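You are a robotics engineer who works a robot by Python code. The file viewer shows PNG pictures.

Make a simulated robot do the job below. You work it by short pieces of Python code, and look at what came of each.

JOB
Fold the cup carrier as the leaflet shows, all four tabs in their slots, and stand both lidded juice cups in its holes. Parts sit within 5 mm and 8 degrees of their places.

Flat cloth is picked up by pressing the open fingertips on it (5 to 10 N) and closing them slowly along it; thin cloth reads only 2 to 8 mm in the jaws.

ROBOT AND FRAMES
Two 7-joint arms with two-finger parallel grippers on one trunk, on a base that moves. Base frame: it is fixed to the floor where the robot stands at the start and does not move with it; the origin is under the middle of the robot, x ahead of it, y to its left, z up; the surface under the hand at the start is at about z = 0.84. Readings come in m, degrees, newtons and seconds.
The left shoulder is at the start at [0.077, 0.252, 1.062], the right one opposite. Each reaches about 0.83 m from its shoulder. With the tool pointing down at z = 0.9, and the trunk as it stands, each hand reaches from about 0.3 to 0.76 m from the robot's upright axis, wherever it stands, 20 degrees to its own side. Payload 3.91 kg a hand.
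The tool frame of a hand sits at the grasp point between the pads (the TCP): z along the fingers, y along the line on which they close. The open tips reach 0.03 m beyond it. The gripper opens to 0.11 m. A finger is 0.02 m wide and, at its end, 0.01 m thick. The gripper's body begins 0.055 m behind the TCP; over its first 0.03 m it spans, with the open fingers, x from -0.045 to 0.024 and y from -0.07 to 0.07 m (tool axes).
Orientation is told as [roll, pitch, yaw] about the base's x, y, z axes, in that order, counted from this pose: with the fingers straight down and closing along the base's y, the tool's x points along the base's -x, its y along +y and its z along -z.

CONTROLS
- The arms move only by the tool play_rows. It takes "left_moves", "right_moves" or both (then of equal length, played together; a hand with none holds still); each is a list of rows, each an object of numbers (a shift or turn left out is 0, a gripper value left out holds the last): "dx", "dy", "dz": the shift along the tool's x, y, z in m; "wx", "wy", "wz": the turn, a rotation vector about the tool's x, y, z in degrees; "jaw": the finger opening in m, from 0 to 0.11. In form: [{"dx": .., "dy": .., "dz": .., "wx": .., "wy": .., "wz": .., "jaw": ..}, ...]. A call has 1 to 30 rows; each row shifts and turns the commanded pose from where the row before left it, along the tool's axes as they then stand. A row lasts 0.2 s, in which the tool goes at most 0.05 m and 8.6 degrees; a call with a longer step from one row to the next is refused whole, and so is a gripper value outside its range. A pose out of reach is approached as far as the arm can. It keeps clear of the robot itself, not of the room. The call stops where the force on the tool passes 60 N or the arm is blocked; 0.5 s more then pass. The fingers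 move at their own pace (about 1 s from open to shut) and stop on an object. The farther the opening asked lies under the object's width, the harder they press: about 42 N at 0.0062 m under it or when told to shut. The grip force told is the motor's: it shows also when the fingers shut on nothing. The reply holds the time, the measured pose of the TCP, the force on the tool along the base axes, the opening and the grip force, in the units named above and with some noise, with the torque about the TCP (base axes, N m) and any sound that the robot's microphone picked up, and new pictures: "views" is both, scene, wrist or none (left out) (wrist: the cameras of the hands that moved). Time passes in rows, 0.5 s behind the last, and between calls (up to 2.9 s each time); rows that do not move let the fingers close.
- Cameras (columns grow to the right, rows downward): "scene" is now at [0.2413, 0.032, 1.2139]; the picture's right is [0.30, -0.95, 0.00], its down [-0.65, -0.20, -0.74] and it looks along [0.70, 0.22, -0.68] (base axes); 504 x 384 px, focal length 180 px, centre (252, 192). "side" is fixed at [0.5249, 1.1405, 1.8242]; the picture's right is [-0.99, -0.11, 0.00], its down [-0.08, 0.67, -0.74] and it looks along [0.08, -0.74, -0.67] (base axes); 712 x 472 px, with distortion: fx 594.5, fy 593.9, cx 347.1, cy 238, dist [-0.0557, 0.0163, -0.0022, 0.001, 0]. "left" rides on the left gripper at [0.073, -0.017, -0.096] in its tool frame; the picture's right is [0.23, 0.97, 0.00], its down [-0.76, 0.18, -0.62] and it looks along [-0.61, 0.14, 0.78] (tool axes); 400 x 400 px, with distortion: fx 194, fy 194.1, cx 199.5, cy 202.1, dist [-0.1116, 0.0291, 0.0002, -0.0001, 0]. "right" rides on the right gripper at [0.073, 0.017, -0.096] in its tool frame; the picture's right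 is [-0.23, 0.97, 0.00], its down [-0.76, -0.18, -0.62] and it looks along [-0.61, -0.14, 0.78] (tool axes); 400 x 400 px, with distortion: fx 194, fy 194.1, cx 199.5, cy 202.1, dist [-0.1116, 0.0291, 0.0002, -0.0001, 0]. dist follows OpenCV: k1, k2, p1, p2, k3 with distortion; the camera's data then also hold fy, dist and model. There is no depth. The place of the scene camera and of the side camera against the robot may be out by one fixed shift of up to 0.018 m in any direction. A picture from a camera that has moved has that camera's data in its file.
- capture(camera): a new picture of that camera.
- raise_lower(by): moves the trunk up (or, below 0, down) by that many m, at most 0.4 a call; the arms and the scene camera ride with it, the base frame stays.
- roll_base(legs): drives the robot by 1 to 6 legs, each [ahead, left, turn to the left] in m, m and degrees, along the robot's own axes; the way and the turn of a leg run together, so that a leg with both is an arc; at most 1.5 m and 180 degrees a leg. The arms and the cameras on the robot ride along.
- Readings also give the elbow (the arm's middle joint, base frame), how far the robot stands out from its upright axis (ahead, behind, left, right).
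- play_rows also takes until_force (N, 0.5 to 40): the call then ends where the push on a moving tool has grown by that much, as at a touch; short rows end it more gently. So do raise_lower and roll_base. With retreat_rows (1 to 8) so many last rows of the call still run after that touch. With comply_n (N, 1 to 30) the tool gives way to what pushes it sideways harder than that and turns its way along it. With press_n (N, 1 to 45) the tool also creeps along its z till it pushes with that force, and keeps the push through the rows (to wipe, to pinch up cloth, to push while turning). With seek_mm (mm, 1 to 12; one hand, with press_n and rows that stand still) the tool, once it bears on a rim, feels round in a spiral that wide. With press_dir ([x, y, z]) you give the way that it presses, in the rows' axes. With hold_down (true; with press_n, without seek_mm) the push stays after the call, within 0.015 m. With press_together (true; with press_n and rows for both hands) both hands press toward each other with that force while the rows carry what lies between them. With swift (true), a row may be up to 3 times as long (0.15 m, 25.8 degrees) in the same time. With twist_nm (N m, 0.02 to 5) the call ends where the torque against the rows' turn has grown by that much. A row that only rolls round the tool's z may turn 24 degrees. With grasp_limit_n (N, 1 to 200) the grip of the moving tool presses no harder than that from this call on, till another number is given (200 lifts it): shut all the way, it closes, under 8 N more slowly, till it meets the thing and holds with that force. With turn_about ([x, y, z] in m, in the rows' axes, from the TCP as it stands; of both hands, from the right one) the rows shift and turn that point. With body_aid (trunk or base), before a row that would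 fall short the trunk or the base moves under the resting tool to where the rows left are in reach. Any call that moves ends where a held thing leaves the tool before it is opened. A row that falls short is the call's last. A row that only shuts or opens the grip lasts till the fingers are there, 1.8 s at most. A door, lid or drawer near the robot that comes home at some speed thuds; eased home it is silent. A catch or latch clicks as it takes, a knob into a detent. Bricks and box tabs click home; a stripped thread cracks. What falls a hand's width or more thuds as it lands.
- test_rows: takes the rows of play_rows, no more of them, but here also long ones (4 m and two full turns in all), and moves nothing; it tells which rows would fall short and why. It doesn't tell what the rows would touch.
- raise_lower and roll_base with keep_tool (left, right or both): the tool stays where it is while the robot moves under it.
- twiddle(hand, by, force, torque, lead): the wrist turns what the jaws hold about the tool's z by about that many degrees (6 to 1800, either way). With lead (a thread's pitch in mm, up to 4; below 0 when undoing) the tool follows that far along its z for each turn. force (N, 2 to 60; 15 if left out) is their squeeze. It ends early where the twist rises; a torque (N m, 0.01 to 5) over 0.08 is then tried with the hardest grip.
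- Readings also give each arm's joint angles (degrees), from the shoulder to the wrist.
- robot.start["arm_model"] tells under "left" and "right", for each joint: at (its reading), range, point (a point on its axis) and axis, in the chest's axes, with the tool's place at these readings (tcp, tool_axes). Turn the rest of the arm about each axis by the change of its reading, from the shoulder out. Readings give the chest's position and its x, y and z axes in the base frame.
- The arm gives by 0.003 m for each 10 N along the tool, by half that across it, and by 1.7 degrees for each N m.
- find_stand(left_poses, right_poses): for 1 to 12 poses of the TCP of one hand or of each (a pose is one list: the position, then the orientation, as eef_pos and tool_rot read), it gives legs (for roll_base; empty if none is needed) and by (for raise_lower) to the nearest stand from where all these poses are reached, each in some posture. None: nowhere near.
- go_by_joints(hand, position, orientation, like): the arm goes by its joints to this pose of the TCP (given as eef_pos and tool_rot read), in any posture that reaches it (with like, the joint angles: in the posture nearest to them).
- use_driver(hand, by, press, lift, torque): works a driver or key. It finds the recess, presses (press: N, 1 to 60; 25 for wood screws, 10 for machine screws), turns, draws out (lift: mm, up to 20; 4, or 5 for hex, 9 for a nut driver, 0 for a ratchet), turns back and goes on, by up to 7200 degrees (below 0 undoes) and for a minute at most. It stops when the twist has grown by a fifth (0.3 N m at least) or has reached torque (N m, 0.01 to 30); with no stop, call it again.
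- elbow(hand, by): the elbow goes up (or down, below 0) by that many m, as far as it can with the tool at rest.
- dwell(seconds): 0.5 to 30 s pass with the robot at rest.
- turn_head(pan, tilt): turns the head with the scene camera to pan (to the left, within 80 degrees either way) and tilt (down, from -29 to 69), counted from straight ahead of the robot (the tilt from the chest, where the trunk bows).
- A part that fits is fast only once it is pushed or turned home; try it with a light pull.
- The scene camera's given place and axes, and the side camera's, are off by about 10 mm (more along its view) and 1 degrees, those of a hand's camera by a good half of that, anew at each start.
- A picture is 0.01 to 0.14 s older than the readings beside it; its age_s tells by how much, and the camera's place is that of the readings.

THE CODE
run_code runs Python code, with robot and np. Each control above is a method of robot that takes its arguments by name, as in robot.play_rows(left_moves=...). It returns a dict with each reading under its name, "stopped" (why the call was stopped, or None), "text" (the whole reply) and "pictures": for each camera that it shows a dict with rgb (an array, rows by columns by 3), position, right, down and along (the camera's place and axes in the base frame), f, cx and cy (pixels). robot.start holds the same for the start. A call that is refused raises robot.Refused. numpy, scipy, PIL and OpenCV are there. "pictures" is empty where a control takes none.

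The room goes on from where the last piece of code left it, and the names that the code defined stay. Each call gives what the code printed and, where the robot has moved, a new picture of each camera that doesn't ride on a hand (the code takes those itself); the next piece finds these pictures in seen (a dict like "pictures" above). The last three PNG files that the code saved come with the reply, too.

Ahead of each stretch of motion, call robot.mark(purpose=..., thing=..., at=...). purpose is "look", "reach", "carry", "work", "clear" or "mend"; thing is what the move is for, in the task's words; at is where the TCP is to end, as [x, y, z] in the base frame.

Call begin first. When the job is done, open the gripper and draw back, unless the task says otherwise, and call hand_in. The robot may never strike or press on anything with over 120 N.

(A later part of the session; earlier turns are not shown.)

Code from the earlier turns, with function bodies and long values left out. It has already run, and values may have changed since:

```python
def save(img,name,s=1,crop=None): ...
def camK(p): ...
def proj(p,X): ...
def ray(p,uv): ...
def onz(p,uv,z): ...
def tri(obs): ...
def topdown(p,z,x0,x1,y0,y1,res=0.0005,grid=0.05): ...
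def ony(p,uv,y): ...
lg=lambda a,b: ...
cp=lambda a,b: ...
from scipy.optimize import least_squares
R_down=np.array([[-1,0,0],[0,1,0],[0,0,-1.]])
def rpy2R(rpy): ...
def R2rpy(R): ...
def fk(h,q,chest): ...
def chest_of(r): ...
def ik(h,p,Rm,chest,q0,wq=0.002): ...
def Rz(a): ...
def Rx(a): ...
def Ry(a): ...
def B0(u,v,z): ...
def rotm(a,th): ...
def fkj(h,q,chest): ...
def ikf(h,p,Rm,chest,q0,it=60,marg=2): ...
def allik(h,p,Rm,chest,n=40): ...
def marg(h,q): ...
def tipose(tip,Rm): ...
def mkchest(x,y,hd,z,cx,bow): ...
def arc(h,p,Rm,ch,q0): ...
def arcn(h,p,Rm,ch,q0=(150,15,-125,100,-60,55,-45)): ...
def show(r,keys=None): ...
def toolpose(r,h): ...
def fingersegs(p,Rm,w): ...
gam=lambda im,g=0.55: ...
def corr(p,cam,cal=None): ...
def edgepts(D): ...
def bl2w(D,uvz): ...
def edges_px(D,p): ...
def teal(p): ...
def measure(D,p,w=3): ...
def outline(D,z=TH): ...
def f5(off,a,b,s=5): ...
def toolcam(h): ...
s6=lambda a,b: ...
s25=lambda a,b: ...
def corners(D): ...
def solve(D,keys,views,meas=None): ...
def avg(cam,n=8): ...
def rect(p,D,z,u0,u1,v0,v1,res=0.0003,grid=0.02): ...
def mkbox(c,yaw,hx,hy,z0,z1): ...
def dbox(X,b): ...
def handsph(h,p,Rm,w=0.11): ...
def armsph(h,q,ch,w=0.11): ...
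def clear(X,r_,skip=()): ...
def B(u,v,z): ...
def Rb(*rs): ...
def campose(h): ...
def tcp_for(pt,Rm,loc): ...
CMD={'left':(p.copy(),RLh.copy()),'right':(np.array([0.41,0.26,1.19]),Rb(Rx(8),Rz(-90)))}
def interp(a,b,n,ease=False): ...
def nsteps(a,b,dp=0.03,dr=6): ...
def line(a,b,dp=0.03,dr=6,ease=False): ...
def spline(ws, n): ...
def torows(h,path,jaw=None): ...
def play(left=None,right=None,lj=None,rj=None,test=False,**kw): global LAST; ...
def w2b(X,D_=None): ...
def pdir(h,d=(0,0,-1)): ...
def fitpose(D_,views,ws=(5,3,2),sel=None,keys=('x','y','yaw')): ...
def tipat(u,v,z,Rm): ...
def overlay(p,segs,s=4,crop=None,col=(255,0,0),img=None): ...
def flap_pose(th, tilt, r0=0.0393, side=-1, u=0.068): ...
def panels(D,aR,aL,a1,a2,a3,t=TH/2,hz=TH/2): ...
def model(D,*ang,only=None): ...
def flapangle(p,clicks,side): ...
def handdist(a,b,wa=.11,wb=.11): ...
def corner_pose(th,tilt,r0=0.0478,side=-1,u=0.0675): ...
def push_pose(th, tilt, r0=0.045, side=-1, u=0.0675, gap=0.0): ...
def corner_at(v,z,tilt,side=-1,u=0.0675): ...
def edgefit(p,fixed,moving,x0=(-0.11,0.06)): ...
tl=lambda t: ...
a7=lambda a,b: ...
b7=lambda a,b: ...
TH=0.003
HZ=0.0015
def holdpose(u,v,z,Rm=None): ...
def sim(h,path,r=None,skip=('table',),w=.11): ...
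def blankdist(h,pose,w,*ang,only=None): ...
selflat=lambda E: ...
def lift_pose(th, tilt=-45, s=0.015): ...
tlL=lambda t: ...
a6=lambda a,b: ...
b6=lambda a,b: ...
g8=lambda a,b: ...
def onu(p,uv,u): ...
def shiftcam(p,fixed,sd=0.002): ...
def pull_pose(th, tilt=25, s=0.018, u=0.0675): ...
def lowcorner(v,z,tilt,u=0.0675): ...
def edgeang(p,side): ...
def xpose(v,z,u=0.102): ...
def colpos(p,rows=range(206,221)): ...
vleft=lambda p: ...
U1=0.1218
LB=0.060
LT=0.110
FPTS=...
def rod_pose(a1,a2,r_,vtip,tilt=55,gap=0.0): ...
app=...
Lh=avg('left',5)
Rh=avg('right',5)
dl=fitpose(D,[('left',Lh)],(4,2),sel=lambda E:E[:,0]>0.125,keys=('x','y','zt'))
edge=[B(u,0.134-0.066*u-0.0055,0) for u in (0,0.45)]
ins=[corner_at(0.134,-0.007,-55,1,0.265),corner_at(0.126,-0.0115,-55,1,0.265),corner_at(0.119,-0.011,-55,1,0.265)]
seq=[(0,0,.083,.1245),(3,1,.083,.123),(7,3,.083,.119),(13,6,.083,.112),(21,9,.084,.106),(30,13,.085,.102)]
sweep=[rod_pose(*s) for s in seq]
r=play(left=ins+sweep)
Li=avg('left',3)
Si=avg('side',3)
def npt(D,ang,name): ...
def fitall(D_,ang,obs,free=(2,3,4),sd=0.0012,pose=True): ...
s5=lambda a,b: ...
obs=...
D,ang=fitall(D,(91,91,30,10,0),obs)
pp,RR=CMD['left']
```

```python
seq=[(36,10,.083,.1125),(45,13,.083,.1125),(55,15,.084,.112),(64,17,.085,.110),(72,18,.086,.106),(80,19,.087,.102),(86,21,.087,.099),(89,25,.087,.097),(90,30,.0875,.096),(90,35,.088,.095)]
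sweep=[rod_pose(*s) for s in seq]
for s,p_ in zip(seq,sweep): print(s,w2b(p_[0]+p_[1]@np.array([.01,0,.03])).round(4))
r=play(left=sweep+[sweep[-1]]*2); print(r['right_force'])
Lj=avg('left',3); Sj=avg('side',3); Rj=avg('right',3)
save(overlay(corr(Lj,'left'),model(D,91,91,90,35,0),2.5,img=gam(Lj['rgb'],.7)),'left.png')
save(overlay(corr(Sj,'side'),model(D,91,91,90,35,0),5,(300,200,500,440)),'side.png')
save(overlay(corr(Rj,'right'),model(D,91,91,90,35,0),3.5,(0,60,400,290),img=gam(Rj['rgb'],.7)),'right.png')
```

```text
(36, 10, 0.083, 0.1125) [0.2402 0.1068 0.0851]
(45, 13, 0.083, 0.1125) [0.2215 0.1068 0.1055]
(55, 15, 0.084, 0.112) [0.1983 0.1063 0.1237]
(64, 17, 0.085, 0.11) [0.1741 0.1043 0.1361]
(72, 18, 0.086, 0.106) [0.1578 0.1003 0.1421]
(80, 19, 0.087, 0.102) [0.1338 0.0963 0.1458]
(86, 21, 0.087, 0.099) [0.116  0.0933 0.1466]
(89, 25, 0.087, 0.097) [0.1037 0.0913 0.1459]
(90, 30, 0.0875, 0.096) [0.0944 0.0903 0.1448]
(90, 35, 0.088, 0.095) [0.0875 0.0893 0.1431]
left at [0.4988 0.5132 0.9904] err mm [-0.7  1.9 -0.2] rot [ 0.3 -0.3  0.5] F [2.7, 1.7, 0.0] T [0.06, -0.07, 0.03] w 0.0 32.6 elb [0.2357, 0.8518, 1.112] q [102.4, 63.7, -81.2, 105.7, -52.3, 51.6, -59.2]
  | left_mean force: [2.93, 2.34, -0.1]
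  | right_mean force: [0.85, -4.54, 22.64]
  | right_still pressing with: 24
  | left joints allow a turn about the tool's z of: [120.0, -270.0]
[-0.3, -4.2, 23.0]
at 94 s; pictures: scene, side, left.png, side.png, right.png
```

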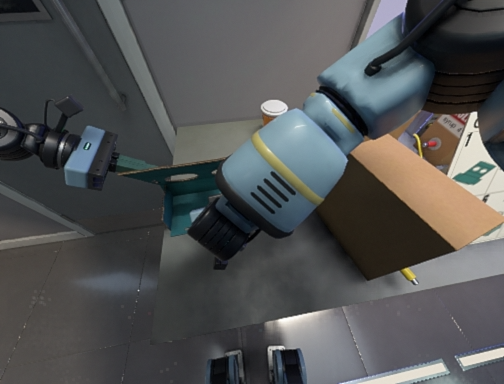

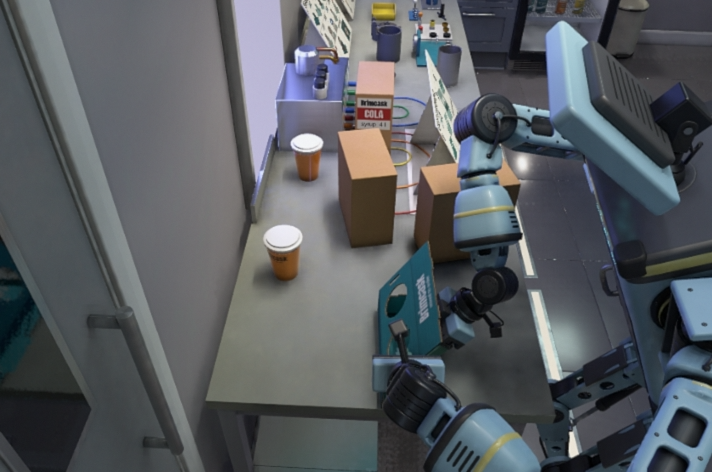

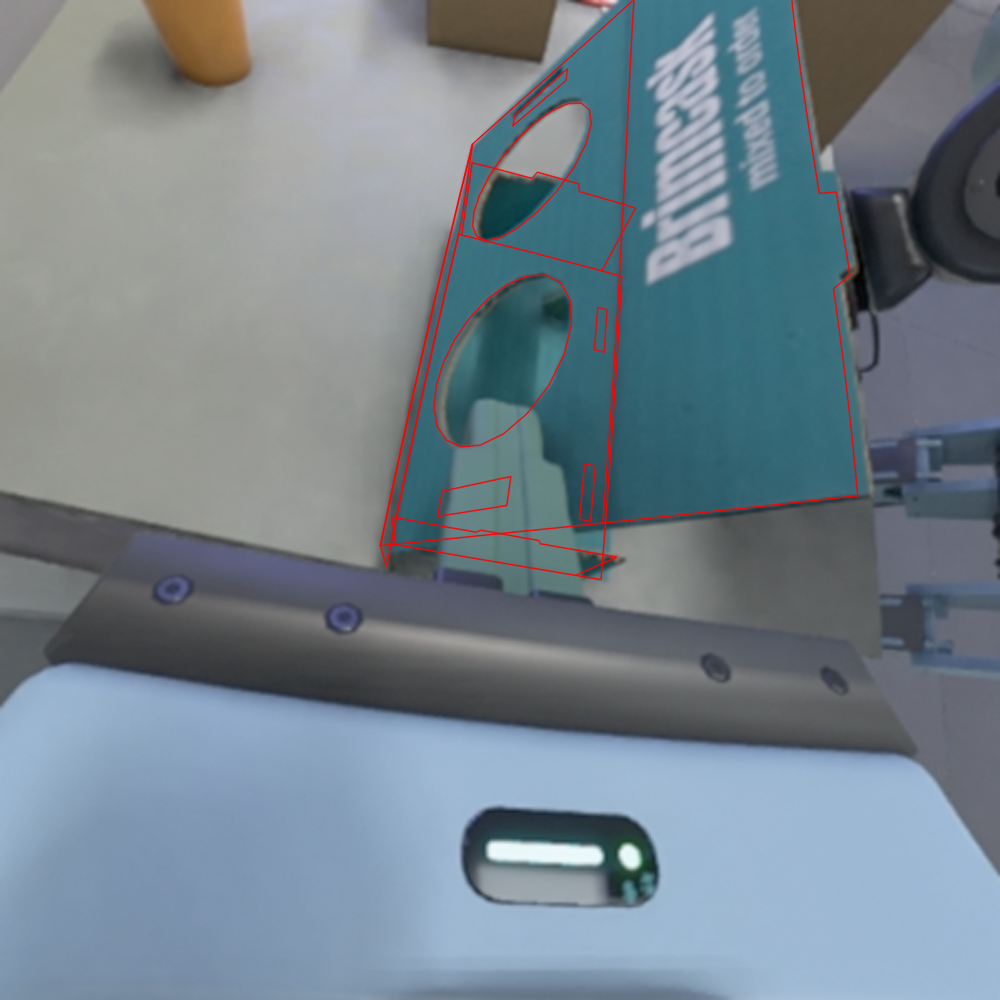

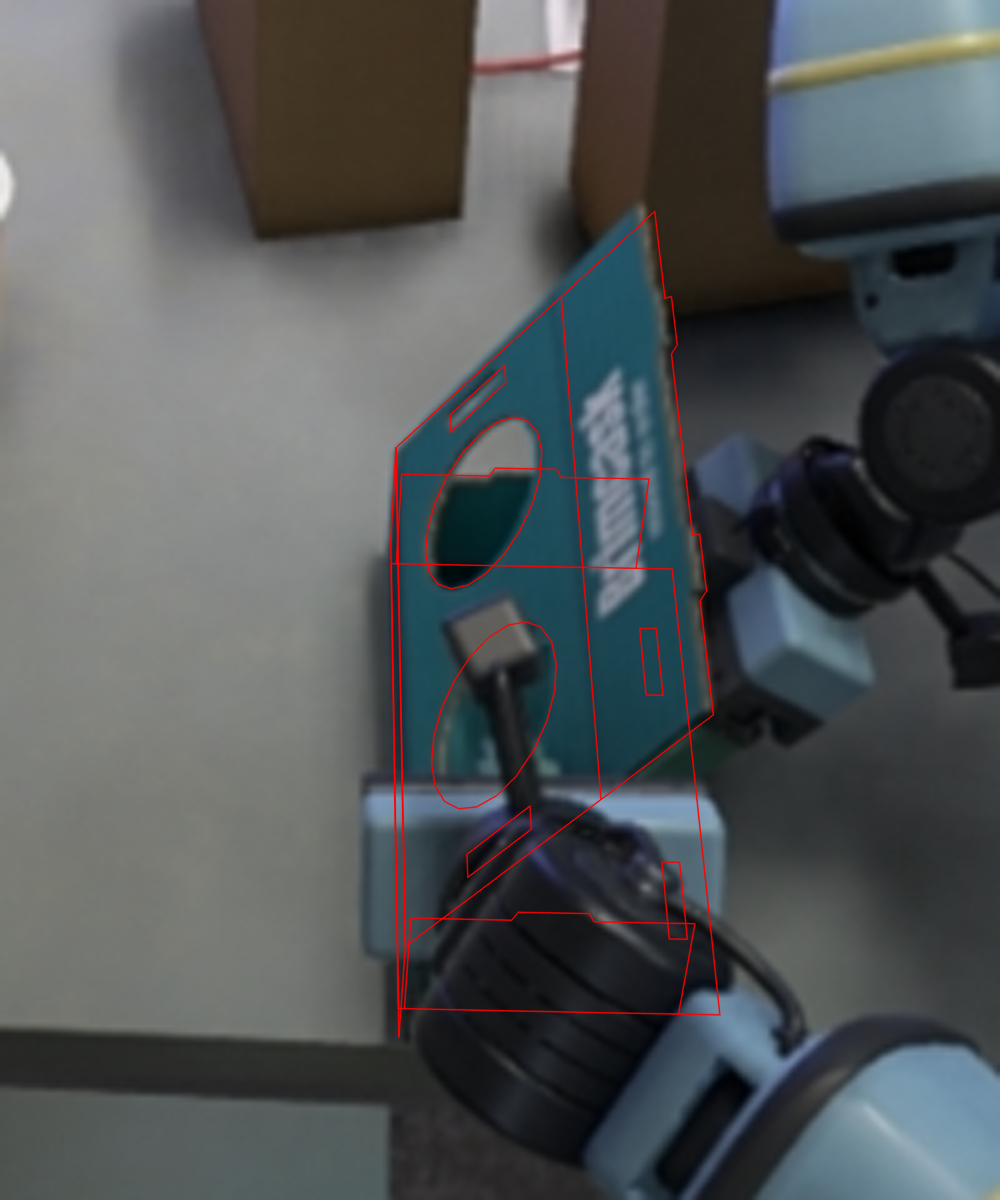

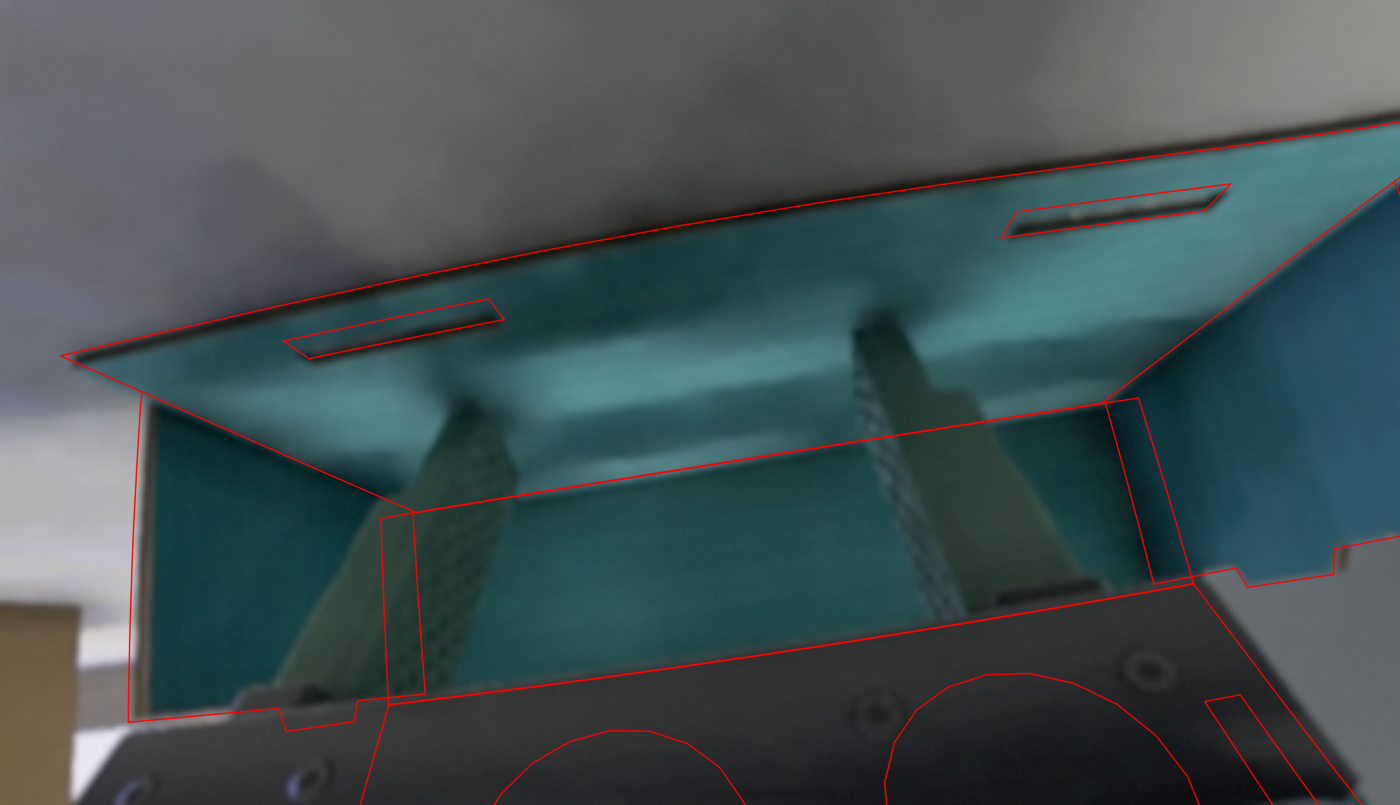

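```python
s5=lambda a,b:f5((300,200),a,b,5); r35=lambda a,b:f5((0,60),a,b,3.5)
obs=[(corr(Sj,'side'),{('front',1):s5(642,206),('front',10):s5(709,716),('back',1):s5(395,446)}),
     (corr(Lj,'left'),{('front',10):s25(868,498),('back',1):s25(472,147),('L',1):s25(626,562)}),
     (corr(Rj,'right'),{('base',0):r35(75,360),('R',0):r35(150,402),('R',1):r35(142,716)})]
D,ang=fitall(D,(91,91,90,35,0),obs,sd=0.0015)
pp,RR=CMD['left']; print(w2b(pp+RR@np.array([-.01,0,.03])),w2b(pp+RR@np.array([0,0,.03])))
p0,R0_=CMD['right']; tip=w2b(p0+R0_@np.array([.01,0,.03])); print(tip)
RRw=Rb(Ry(-30))
out=spline([CMD['right'],holdpose(0.033,tip[1],0.013,R0_),holdpose(-0.02,tip[1],0.024,Rb(Ry(-35))),holdpose(-0.075,tip[1]+0.005,0.03,RRw)],8)
sim('right',out); play(right=out,test=True)
print([round(blankdist('right',o,.075,90,90,90,48,0,only=('top','front')),3) for o in out])
print([(a,round(blankdist('right',out[-1],.075,90,90,90,a,0,only=('top','front')),3)) for a in (50,60,70,80,90)])
for a in (41,48,60,75,90): p_=rod_pose(90,a,.088,.096); print(a,w2b(p_[0]+p_[1]@np.array([-.01,0,.03])).round(4))
```

```text
{'x': np.float64(0.4223), 'y': np.float64(0.3843), 'yaw': np.float64(6.1708)} [91.  91.  90.7 26.8 16.4] res [-0.4  0.3  0.3 -0.9 -0.1  0.9 -0.   0.3  0.1 -0.2 -0.4 -0.7 -0.3  0.8  0.8 -1.6 -0.3  0.6]
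[0.0901 0.0991 0.1267] [0.09   0.0934 0.1349]
[ 0.041  -0.0193  0.0039]
right min clear 0.095 box1 row 0 all ok True min margin 14 end q [ 138.   -9. -119.  124. -115.   70.  -46.] elb [0.37 0.14 1.25]
every row is in reach
[np.float64(0.018), np.float64(0.02), np.float64(0.028), np.float64(0.039), np.float64(0.048), np.float64(0.056), np.float64(0.066), np.float64(0.077)]
[(50, np.float64(0.071)), (60, np.float64(0.048)), (70, np.float64(0.037)), (80, np.float64(0.035)), (90, np.float64(0.017))]
41 [0.0793 0.1017 0.1236]
48 [0.0704 0.1017 0.1184]
60 [0.0565 0.1017 0.1064]
75 [0.0425 0.1017 0.0868]
90 [0.0338 0.1017 0.063 ]
at 94 s; pictures: scene, side
```

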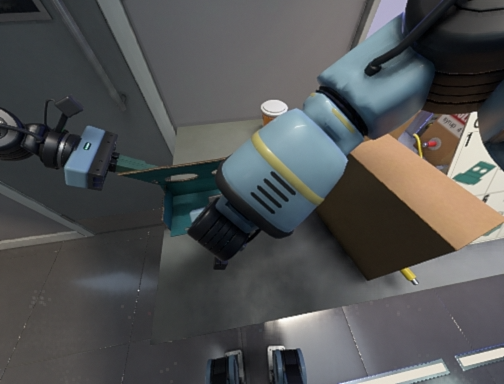

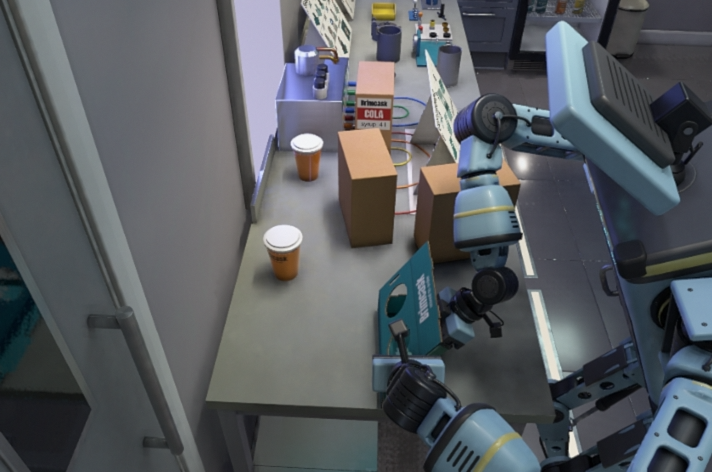

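```python
D,ang=fitall(D,(91,91,90,35,0),obs,free=(2,3),sd=0.0015)
pp,RR=CMD['left']; c=w2b(pp+RR@np.array([-.01,0,.03])); vt=w2b(pp+RR@np.array([0,0,.03]))[1]; print(c,vt,np.hypot(c[0]-U1,c[2]-HZ-LB),np.degrees(np.arctan2(U1-c[0],c[2]-HZ-LB)))
def press_pose(a2,r_,v,tilt=55):
    """lowest front corner edge of the closed tips on the top's outer face"""
    Rm=Rb(Rx(-tilt),Rz(90)); a=np.radians(a2); e=np.array([-np.sin(a),0,np.cos(a)]); n=np.array([np.cos(a),0,np.sin(a)])
    c=np.array([U1,v,HZ+LB])+e*r_+n*TH/2
    return (tcp_for(B(*c),Rm,(-0.01,0.0095,0.03)),Rm)
cc=w2b(pp+RR@np.array([-.01,0.0095,.03])); rc=np.hypot(cc[0]-U1,cc[2]-HZ-LB); ac=np.degrees(np.arctan2(U1-cc[0],cc[2]-HZ-LB)); print(cc,rc,ac)
```

```text
{'x': np.float64(0.422), 'y': np.float64(0.3847), 'yaw': np.float64(5.8964)} [91.  91.  89.2 34.1  0. ] res [ 0.   0.2  0.1 -1.  -0.4  1.   0.1  0.1 -0.2 -0.1 -0.6 -0.5 -0.3  0.6  0.7 -1.6 -0.3  0.8]
[0.0899 0.0992 0.1267] 0.09346027176217926 0.07258819950967356 26.079671209151567
[0.0804 0.0993 0.1267] 0.07723684114499353 32.42171627699674
at 94 s; pictures: none, as the robot has not moved
```

```python
robot.mark(purpose="work",thing="cup carrier's top: fold over onto the end tabs",at=press_pose(90,.087,.101)[0].tolist())
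r=play(left=[press_pose(37,.080,.1),press_pose(42,.083,.1008),press_pose(46,.085,.1012),press_pose(48,.085,.1012)]); print(r['right_force'])
out=spline([CMD['right'],holdpose(0.035,tip[1],0.018,R0_),holdpose(-0.02,tip[1],0.028,Rb(Ry(-35))),holdpose(-0.08,tip[1]+0.005,0.035,RRw)],8)
out=[holdpose(tip[0]-0.001,tip[1],0.011,R0_)]+out[1:]
lp=[press_pose(a,rr_,.1012) for a,rr_ in ((48,.085),(49,.085),(51,.085),(54,.085),(58,.085),(63,.0852),(68,.0856),(72,.086),(75,.0863),(76,.0865))]
print([round(blankdist('right',o,.075,90,90,90,a,0,only=('top','front')),3) for o,a in zip(out,(48,49,51,54,58,63,68,72))])
r=play(left=lp,right=out)
print(np.array(r['right_eef_pos'])-CMD['right'][0])
Lk=avg('left',4); Sk=avg('side',4); Rk=avg('right',4)
save(overlay(corr(Lk,'left'),model(D,91,91,90,77,0),2.5,img=gam(Lk['rgb'],.7)),'left.png')
save(overlay(corr(Sk,'side'),model(D,91,91,90,77,0),5,(330,240,530,440)),'side.png')
save(gam(Rk['rgb'],.6),'right.png',3.5,(0,60,400,290))
```

```text
left at [0.4771 0.5105 0.9836] err mm [-1.3 -0.7  0.2] rot [-0.1 -0.3  0.2] F [2.1, -2.0, 1.7] T [-0.08, -0.02, 0.05] w 0.0 32.5 elb [0.222, 0.8575, 1.1109] q [100.9, 66.6, -81.5, 110.8, -53.5, 48.6, -57.7]
  | right_still pressing with: 24
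  | left joints allow a turn about the tool's z of: [120.0, -260.0]
[-0.5, -2.6, 22.6]
[np.float64(0.015), np.float64(0.011), np.float64(0.015), np.float64(0.02), np.float64(0.018), np.float64(0.02), np.float64(0.029), np.float64(0.044)]
left at [0.4561 0.5082 0.9454] err mm [-1.1 -0.7 -2.4] rot [-0.1 -0.   0.2] F [0.5, -0.5, 3.1] T [-0.05, -0.01, 0.01] w 0.0 32.0 elb [0.2097, 0.8599, 1.1016] q [96.2, 68.2, -83.0, 113.9, -55.5, 44.2, -60.0]
right at [0.3358 0.3615 0.8962] err mm [-1.8 -0.  -8.3] rot [-0.1  1.   0.1] F [1.1, 0.3, -0.1] T [0.01, -0.02, 0.02] w 0.0751 0.1 elb [0.3639, 0.1424, 1.2507] q [137.1, -9.7, -118.6, 124.2, -115.1, 70.3, -45.5]
  | left joints allow a turn about the tool's z of: [120.0, -270.0]
  | right joints allow a turn about the tool's z of: [250.0, 0.0]
[-0.0031  0.001  -0.0081]
at 98 s; pictures: scene, side, left.png, side.png, right.png
```

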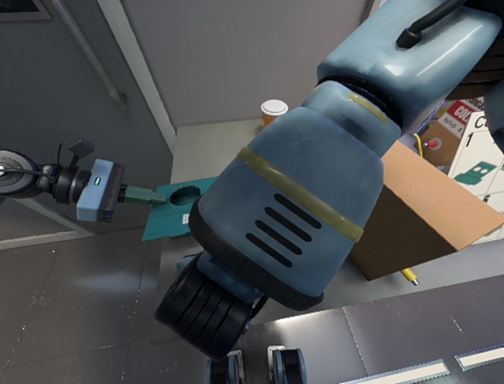

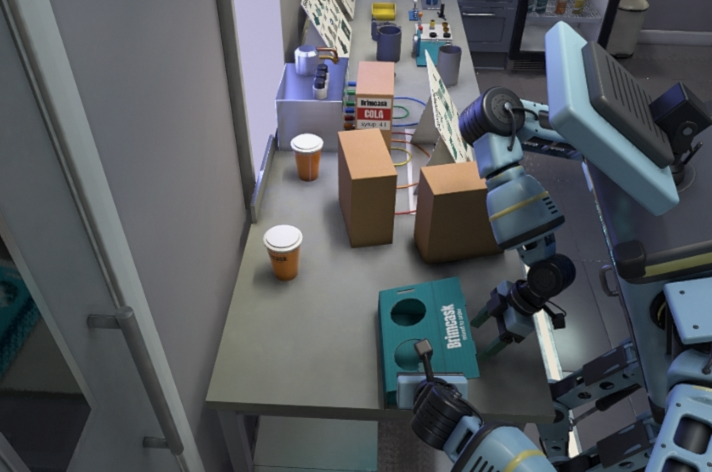

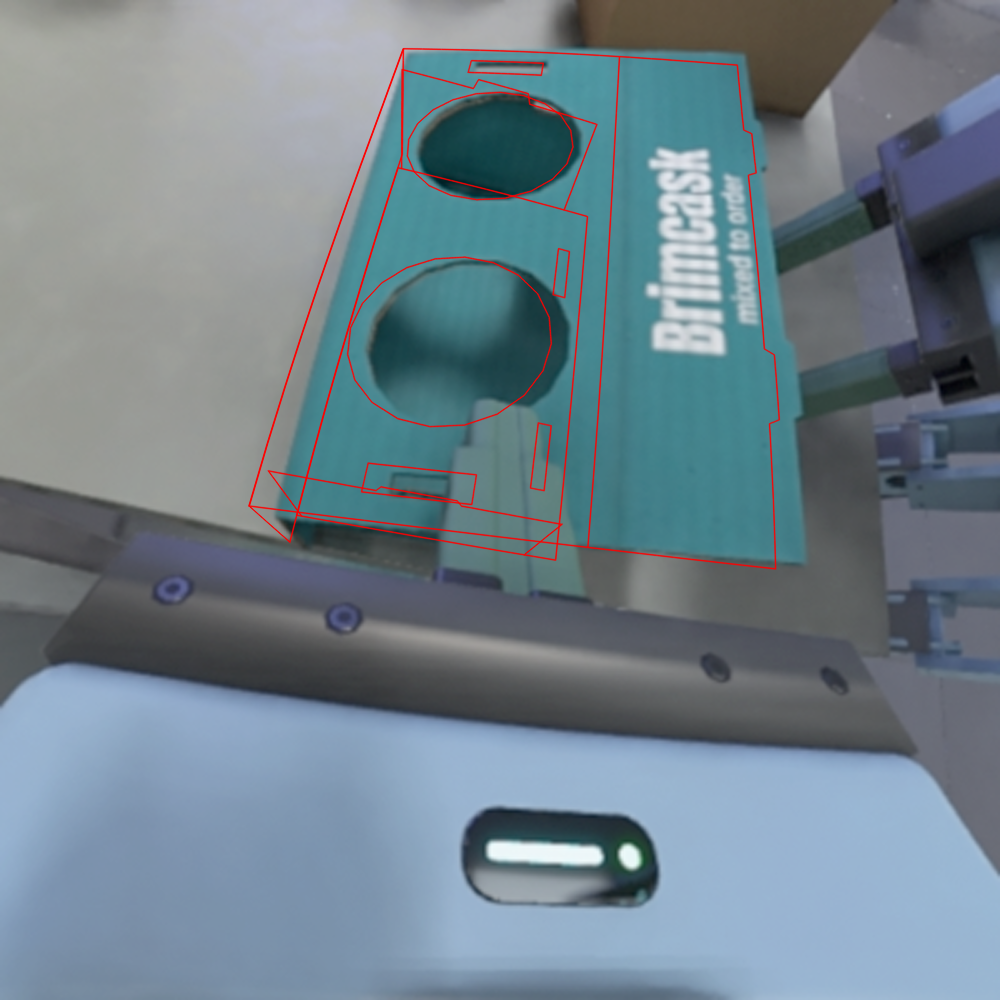

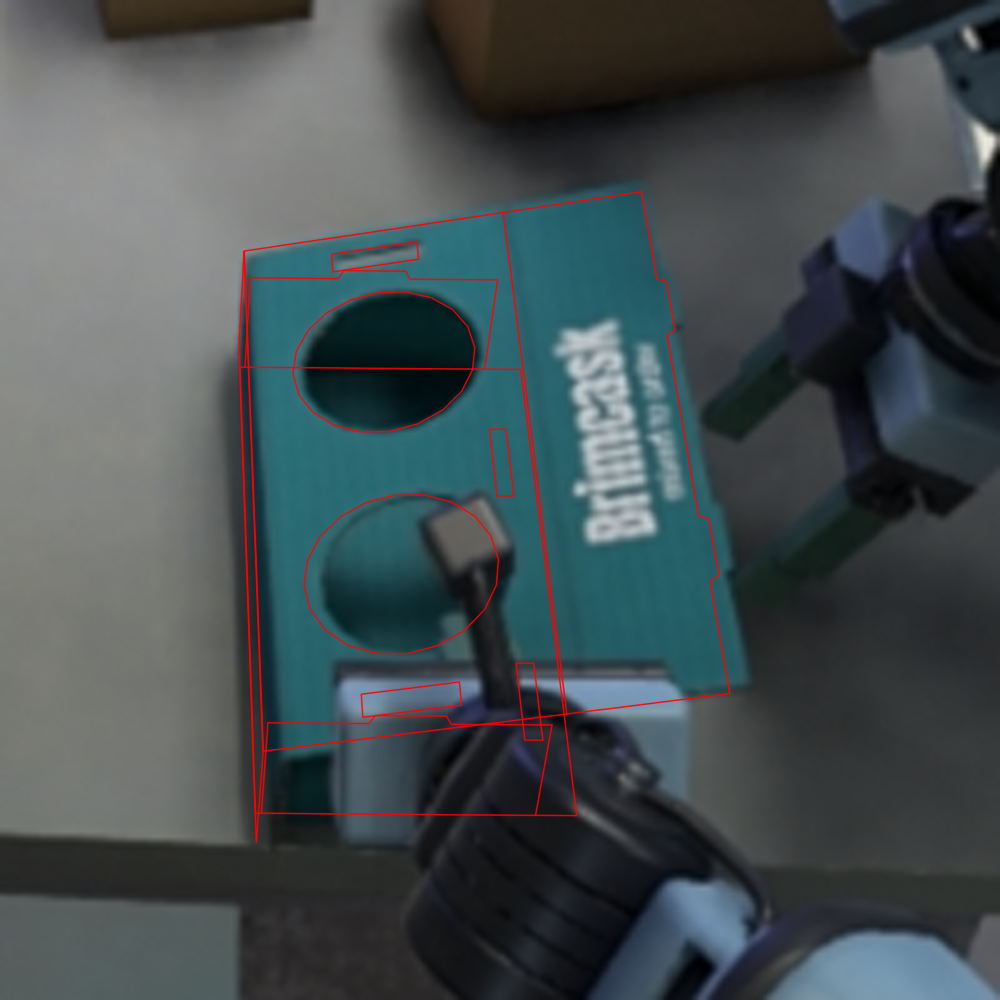

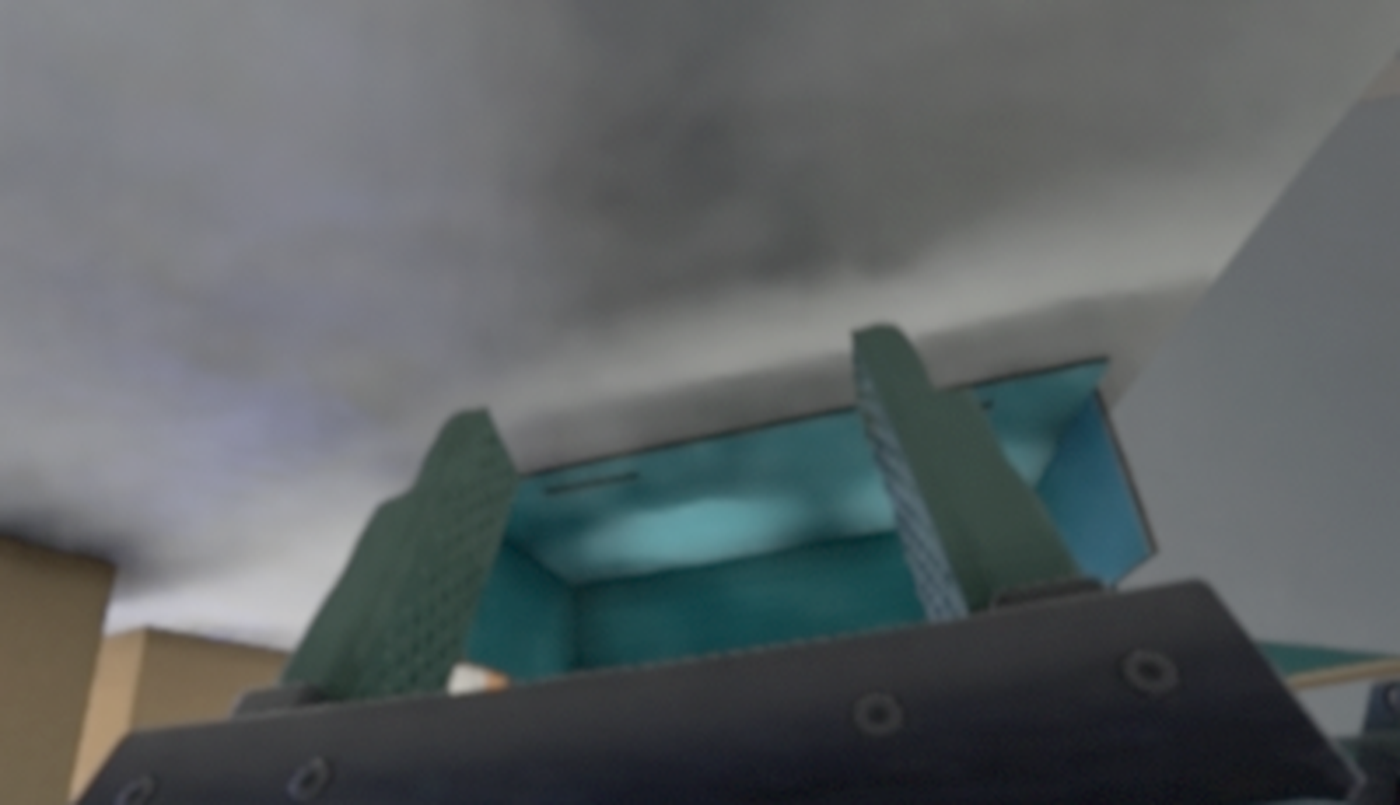

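```python
pp,RR=campose('right'); CMD['right']=((pp+np.array(r['right_eef_pos']))/2,RR)
s5=lambda a,b:f5((330,240),a,b,5)
obs=[(corr(Sk,'side'),{('front',1):s5(643,183),('front',10):s5(749,682),('back',1):s5(248,252),('back',2):s5(282,758)}),
     (corr(Lk,'left'),{('front',10):s25(805,564),('front',1):s25(746,53),('back',1):s25(406,50),('back',2):s25(277,519),('back',3):s25(310,547)}),
     (corr(Rk,'right'),{('base',1):r35(1109,357),('L',1):r35(1156,551),('L',0):r35(1098,391),('R',7):r35(573,586)})]
D,ang=fitall(D,(91,91,90,77,0),obs,free=(2,3),sd=0.0015)
save(overlay(corr(Lk,'left'),model(D,*ang),2.5,img=gam(Lk['rgb'],.7)),'left.png')
save(gam(Lk['rgb'],.6),'left2.png',9,(100,150,250,240))
pp,RR=CMD['left']; cc=w2b(pp+RR@np.array([-.01,0.0095,.03])); print(cc,np.hypot(cc[0]-U1,cc[2]-HZ-LB),np.degrees(np.arctan2(U1-cc[0],cc[2]-HZ-LB)))
```

```text
{'x': np.float64(0.4183), 'y': np.float64(0.3832), 'yaw': np.float64(7.485)} [91.  91.  90.4 75.4  0. ] res [-0.3 -0.2  0.1  0.1 -0.4  0.6  0.5 -0.3  0.8 -0.5 -0.6  0.6  0.4  0.6 -0.6 -1.  -0.6  1.1  0.6  0.8  0.4  0.9 -0.7 -1.5 -0.6 -0.8]
[0.0449 0.101  0.0839] 0.08009559123937486 73.77338221427588
at 98 s; pictures: left.png, left2.png
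```

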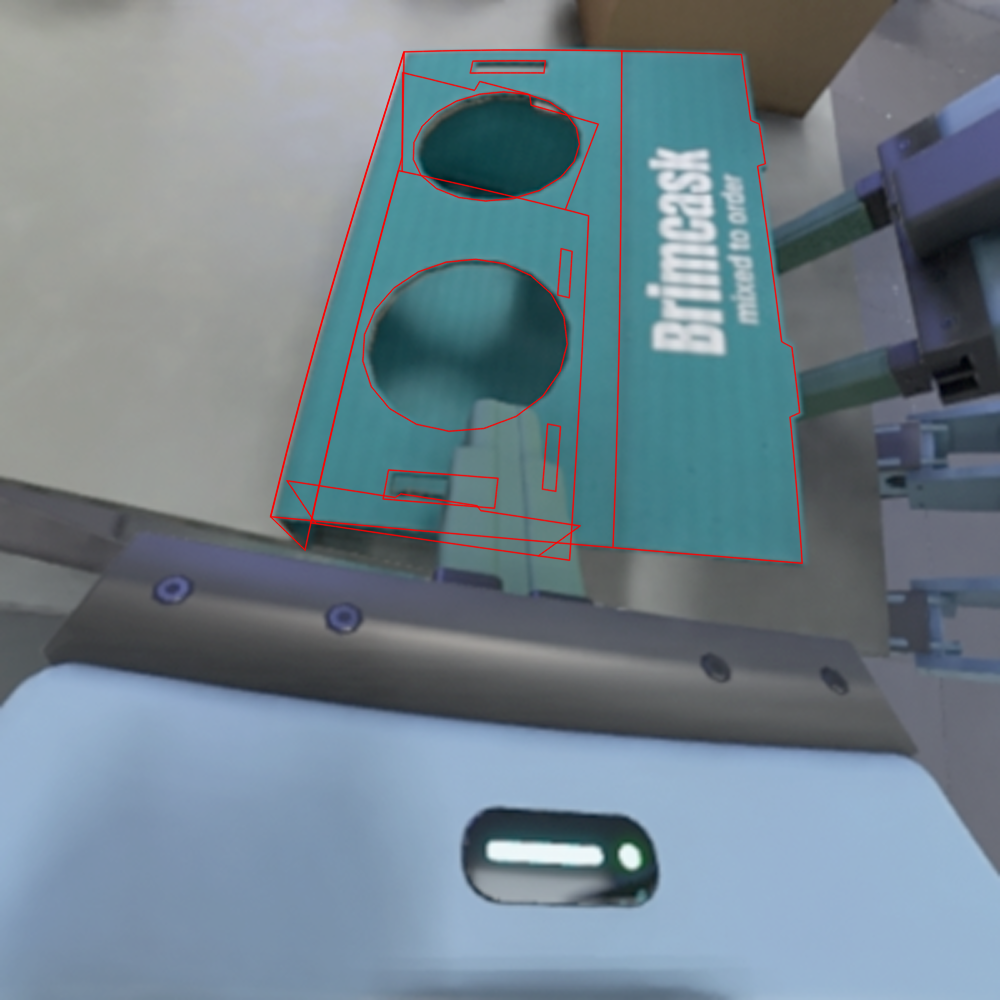

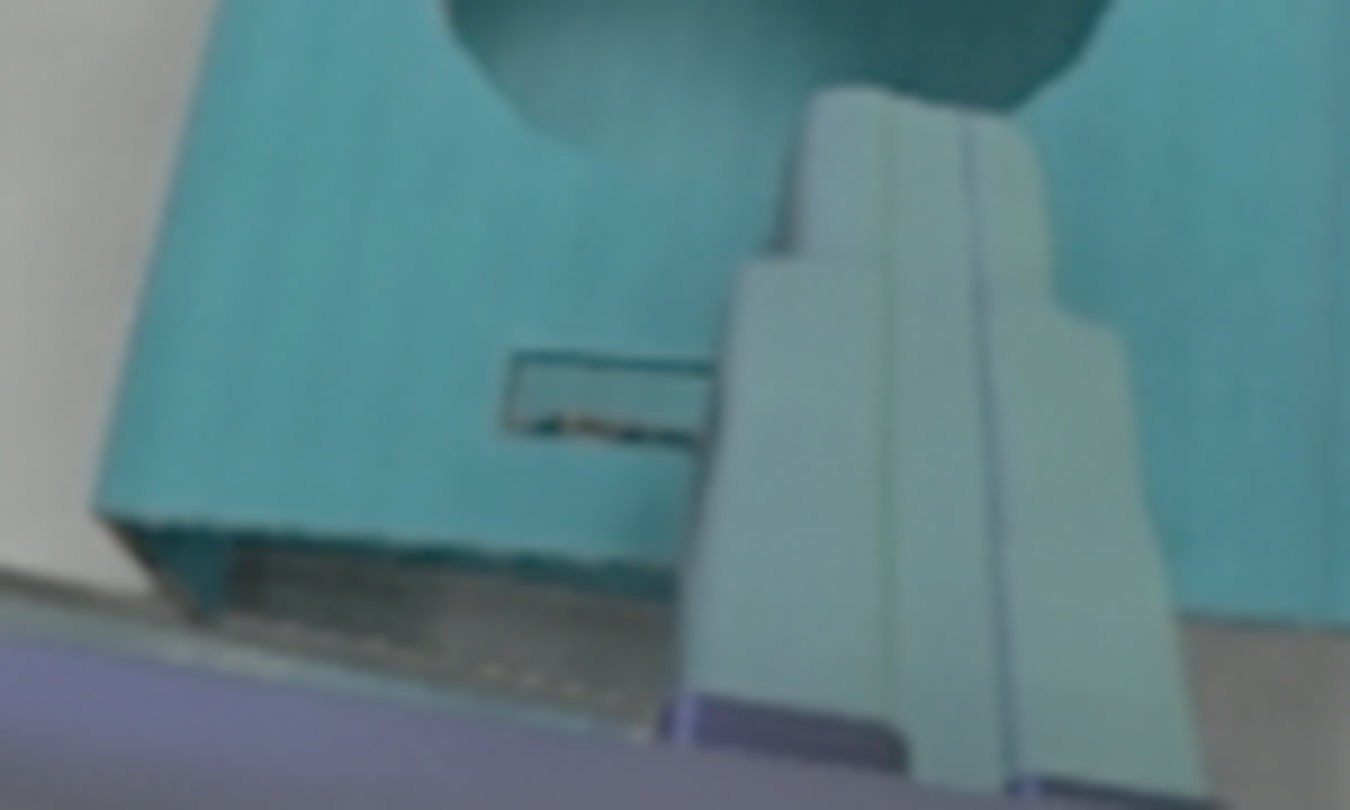

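```python
Rcur=CMD['left'][1]
def press_pose2(a2,r_,v):
    a=np.radians(a2); c=np.array([U1-r_*np.sin(a),v,HZ+LB+r_*np.cos(a)]); return (tcp_for(B(*c),Rcur,(-0.01,0.0095,0.03)),Rcur)
lp=[press_pose2(a,rr_,.101) for a,rr_ in ((76,.0803),(79,.0806),(81.5,.0809),(83.5,.081),(85,.081),(86,.081))]
r=play(left=lp+[lp[-1]]*2)
Ll=avg('left',4); save(gam(Ll['rgb'],.6),'left.png',3)
```

```text
left at [0.4528 0.5082 0.9292] err mm [-0.5 -0.2 -1.9] rot [-0.1 -0.   0.1] F [0.5, 0.1, 1.7] T [-0.05, 0.01, 0.05] w 0.0 33.0 elb [0.2063, 0.8622, 1.0939] q [94.2, 68.2, -83.4, 113.9, -56.0, 42.7, -61.7]
  | left_mean force: [-0.09, 0.13, 2.41]
  | right_mean force: [-0.32, -0.38, 0.03]
  | left joints allow a turn about the tool's z of: [110.0, -270.0]
at 100 s; pictures: scene, side, left.png
```

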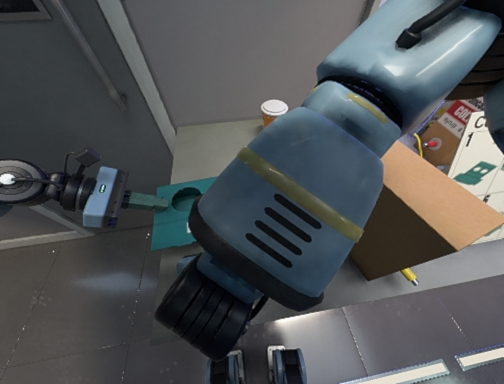

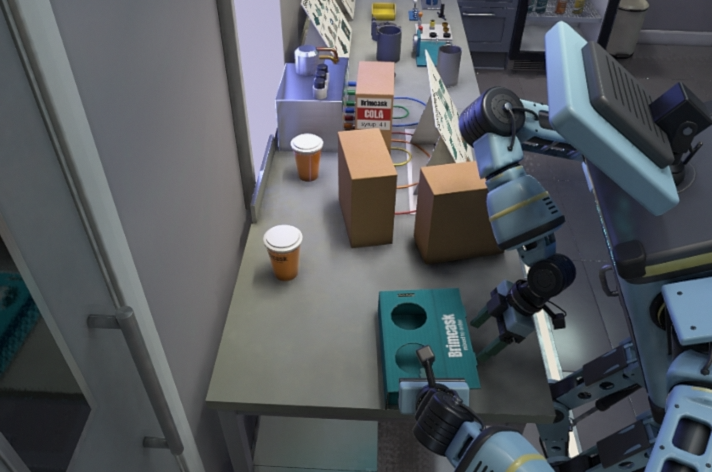

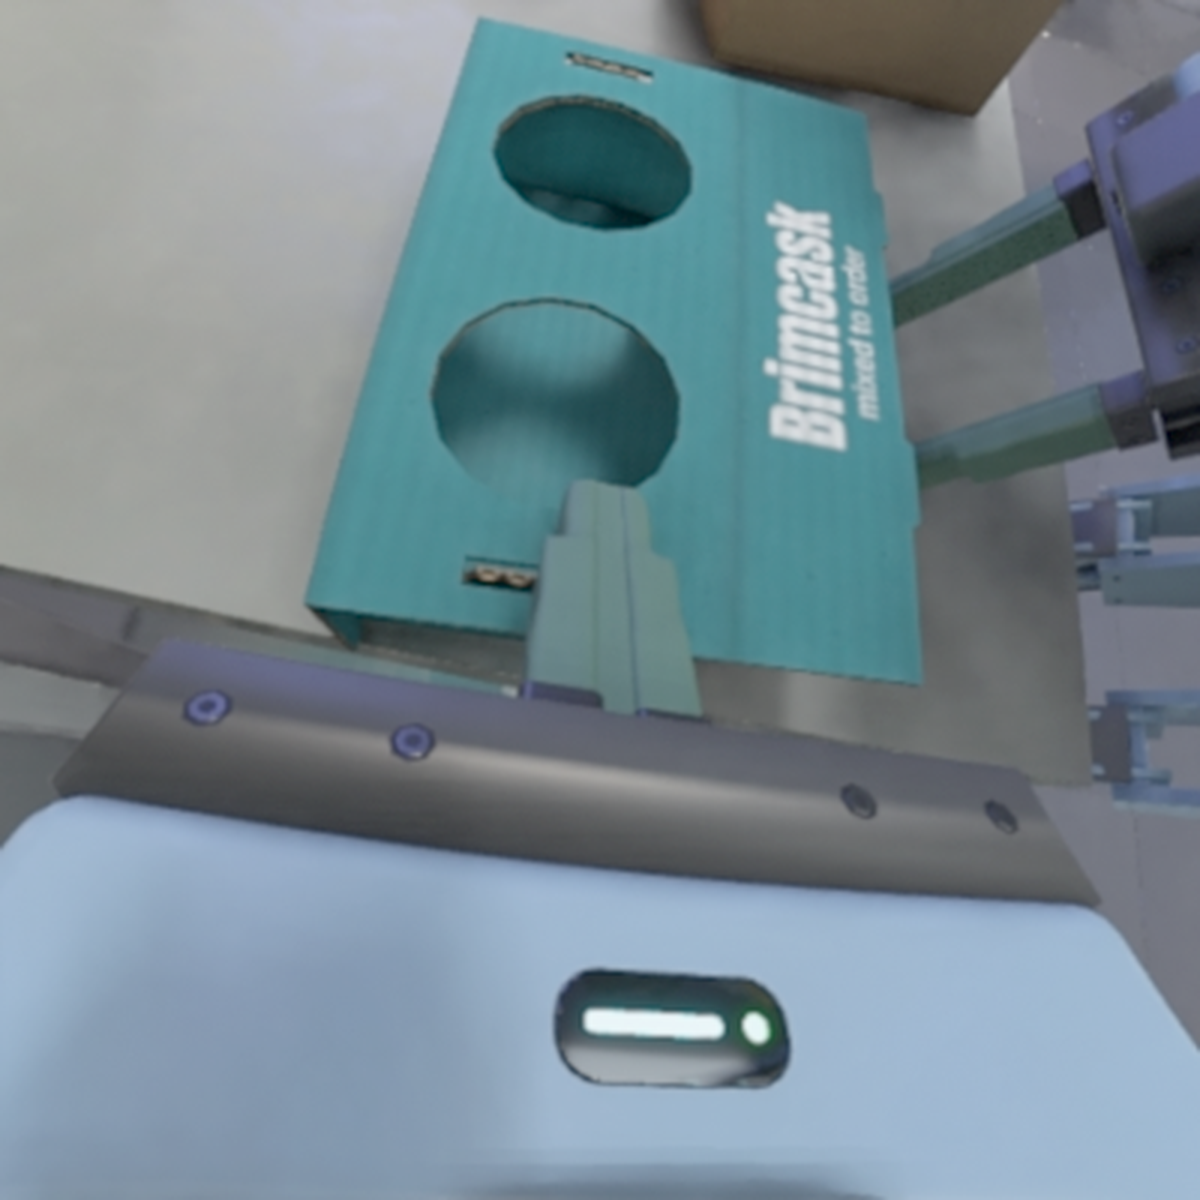

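```python
r=play(left=[CMD['left']]*5,press_n=12,press_dir=pdir('left'),hold_down=True)
Lm=avg('left',5); Sm=avg('side',5); Rm_=avg('right',5)
pp,RR=CMD['left']; print(w2b(pp+RR@np.array([-.01,0.0095,.03])))
save(overlay(corr(Lm,'left'),model(D,91,91,90,90,0,only=('top','front')),3,img=gam(Lm['rgb'],.6)),'left.png')
save(overlay(corr(Sm,'side'),model(D,91,91,90,90,0),5,(330,240,530,440)),'side.png')
save(gam(Rm_['rgb'],.6),'right.png',3.5,(0,60,400,290))
```

```text
left at [0.4531 0.5081 0.9273] err mm [-0.2 -0.4 -3.8] rot [-0.5 -0.3  0.2] F [-0.3, 0.1, 11.4] T [-0.21, 0.02, 0.01] w 0.0 32.3 elb [0.2066, 0.8619, 1.0957] q [93.3, 68.1, -83.2, 113.6, -55.5, 42.2, -62.8]
  | left_mean force: [0.15, 0.26, 7.77]
  | left_still pressing with: 12
  | right_mean force: [0.16, 0.06, -0.2]
  | left joints allow a turn about the tool's z of: [110.0, -270.0]
[0.0409 0.1004 0.0635]
at 101 s; pictures: scene, side, left.png, side.png, right.png
```

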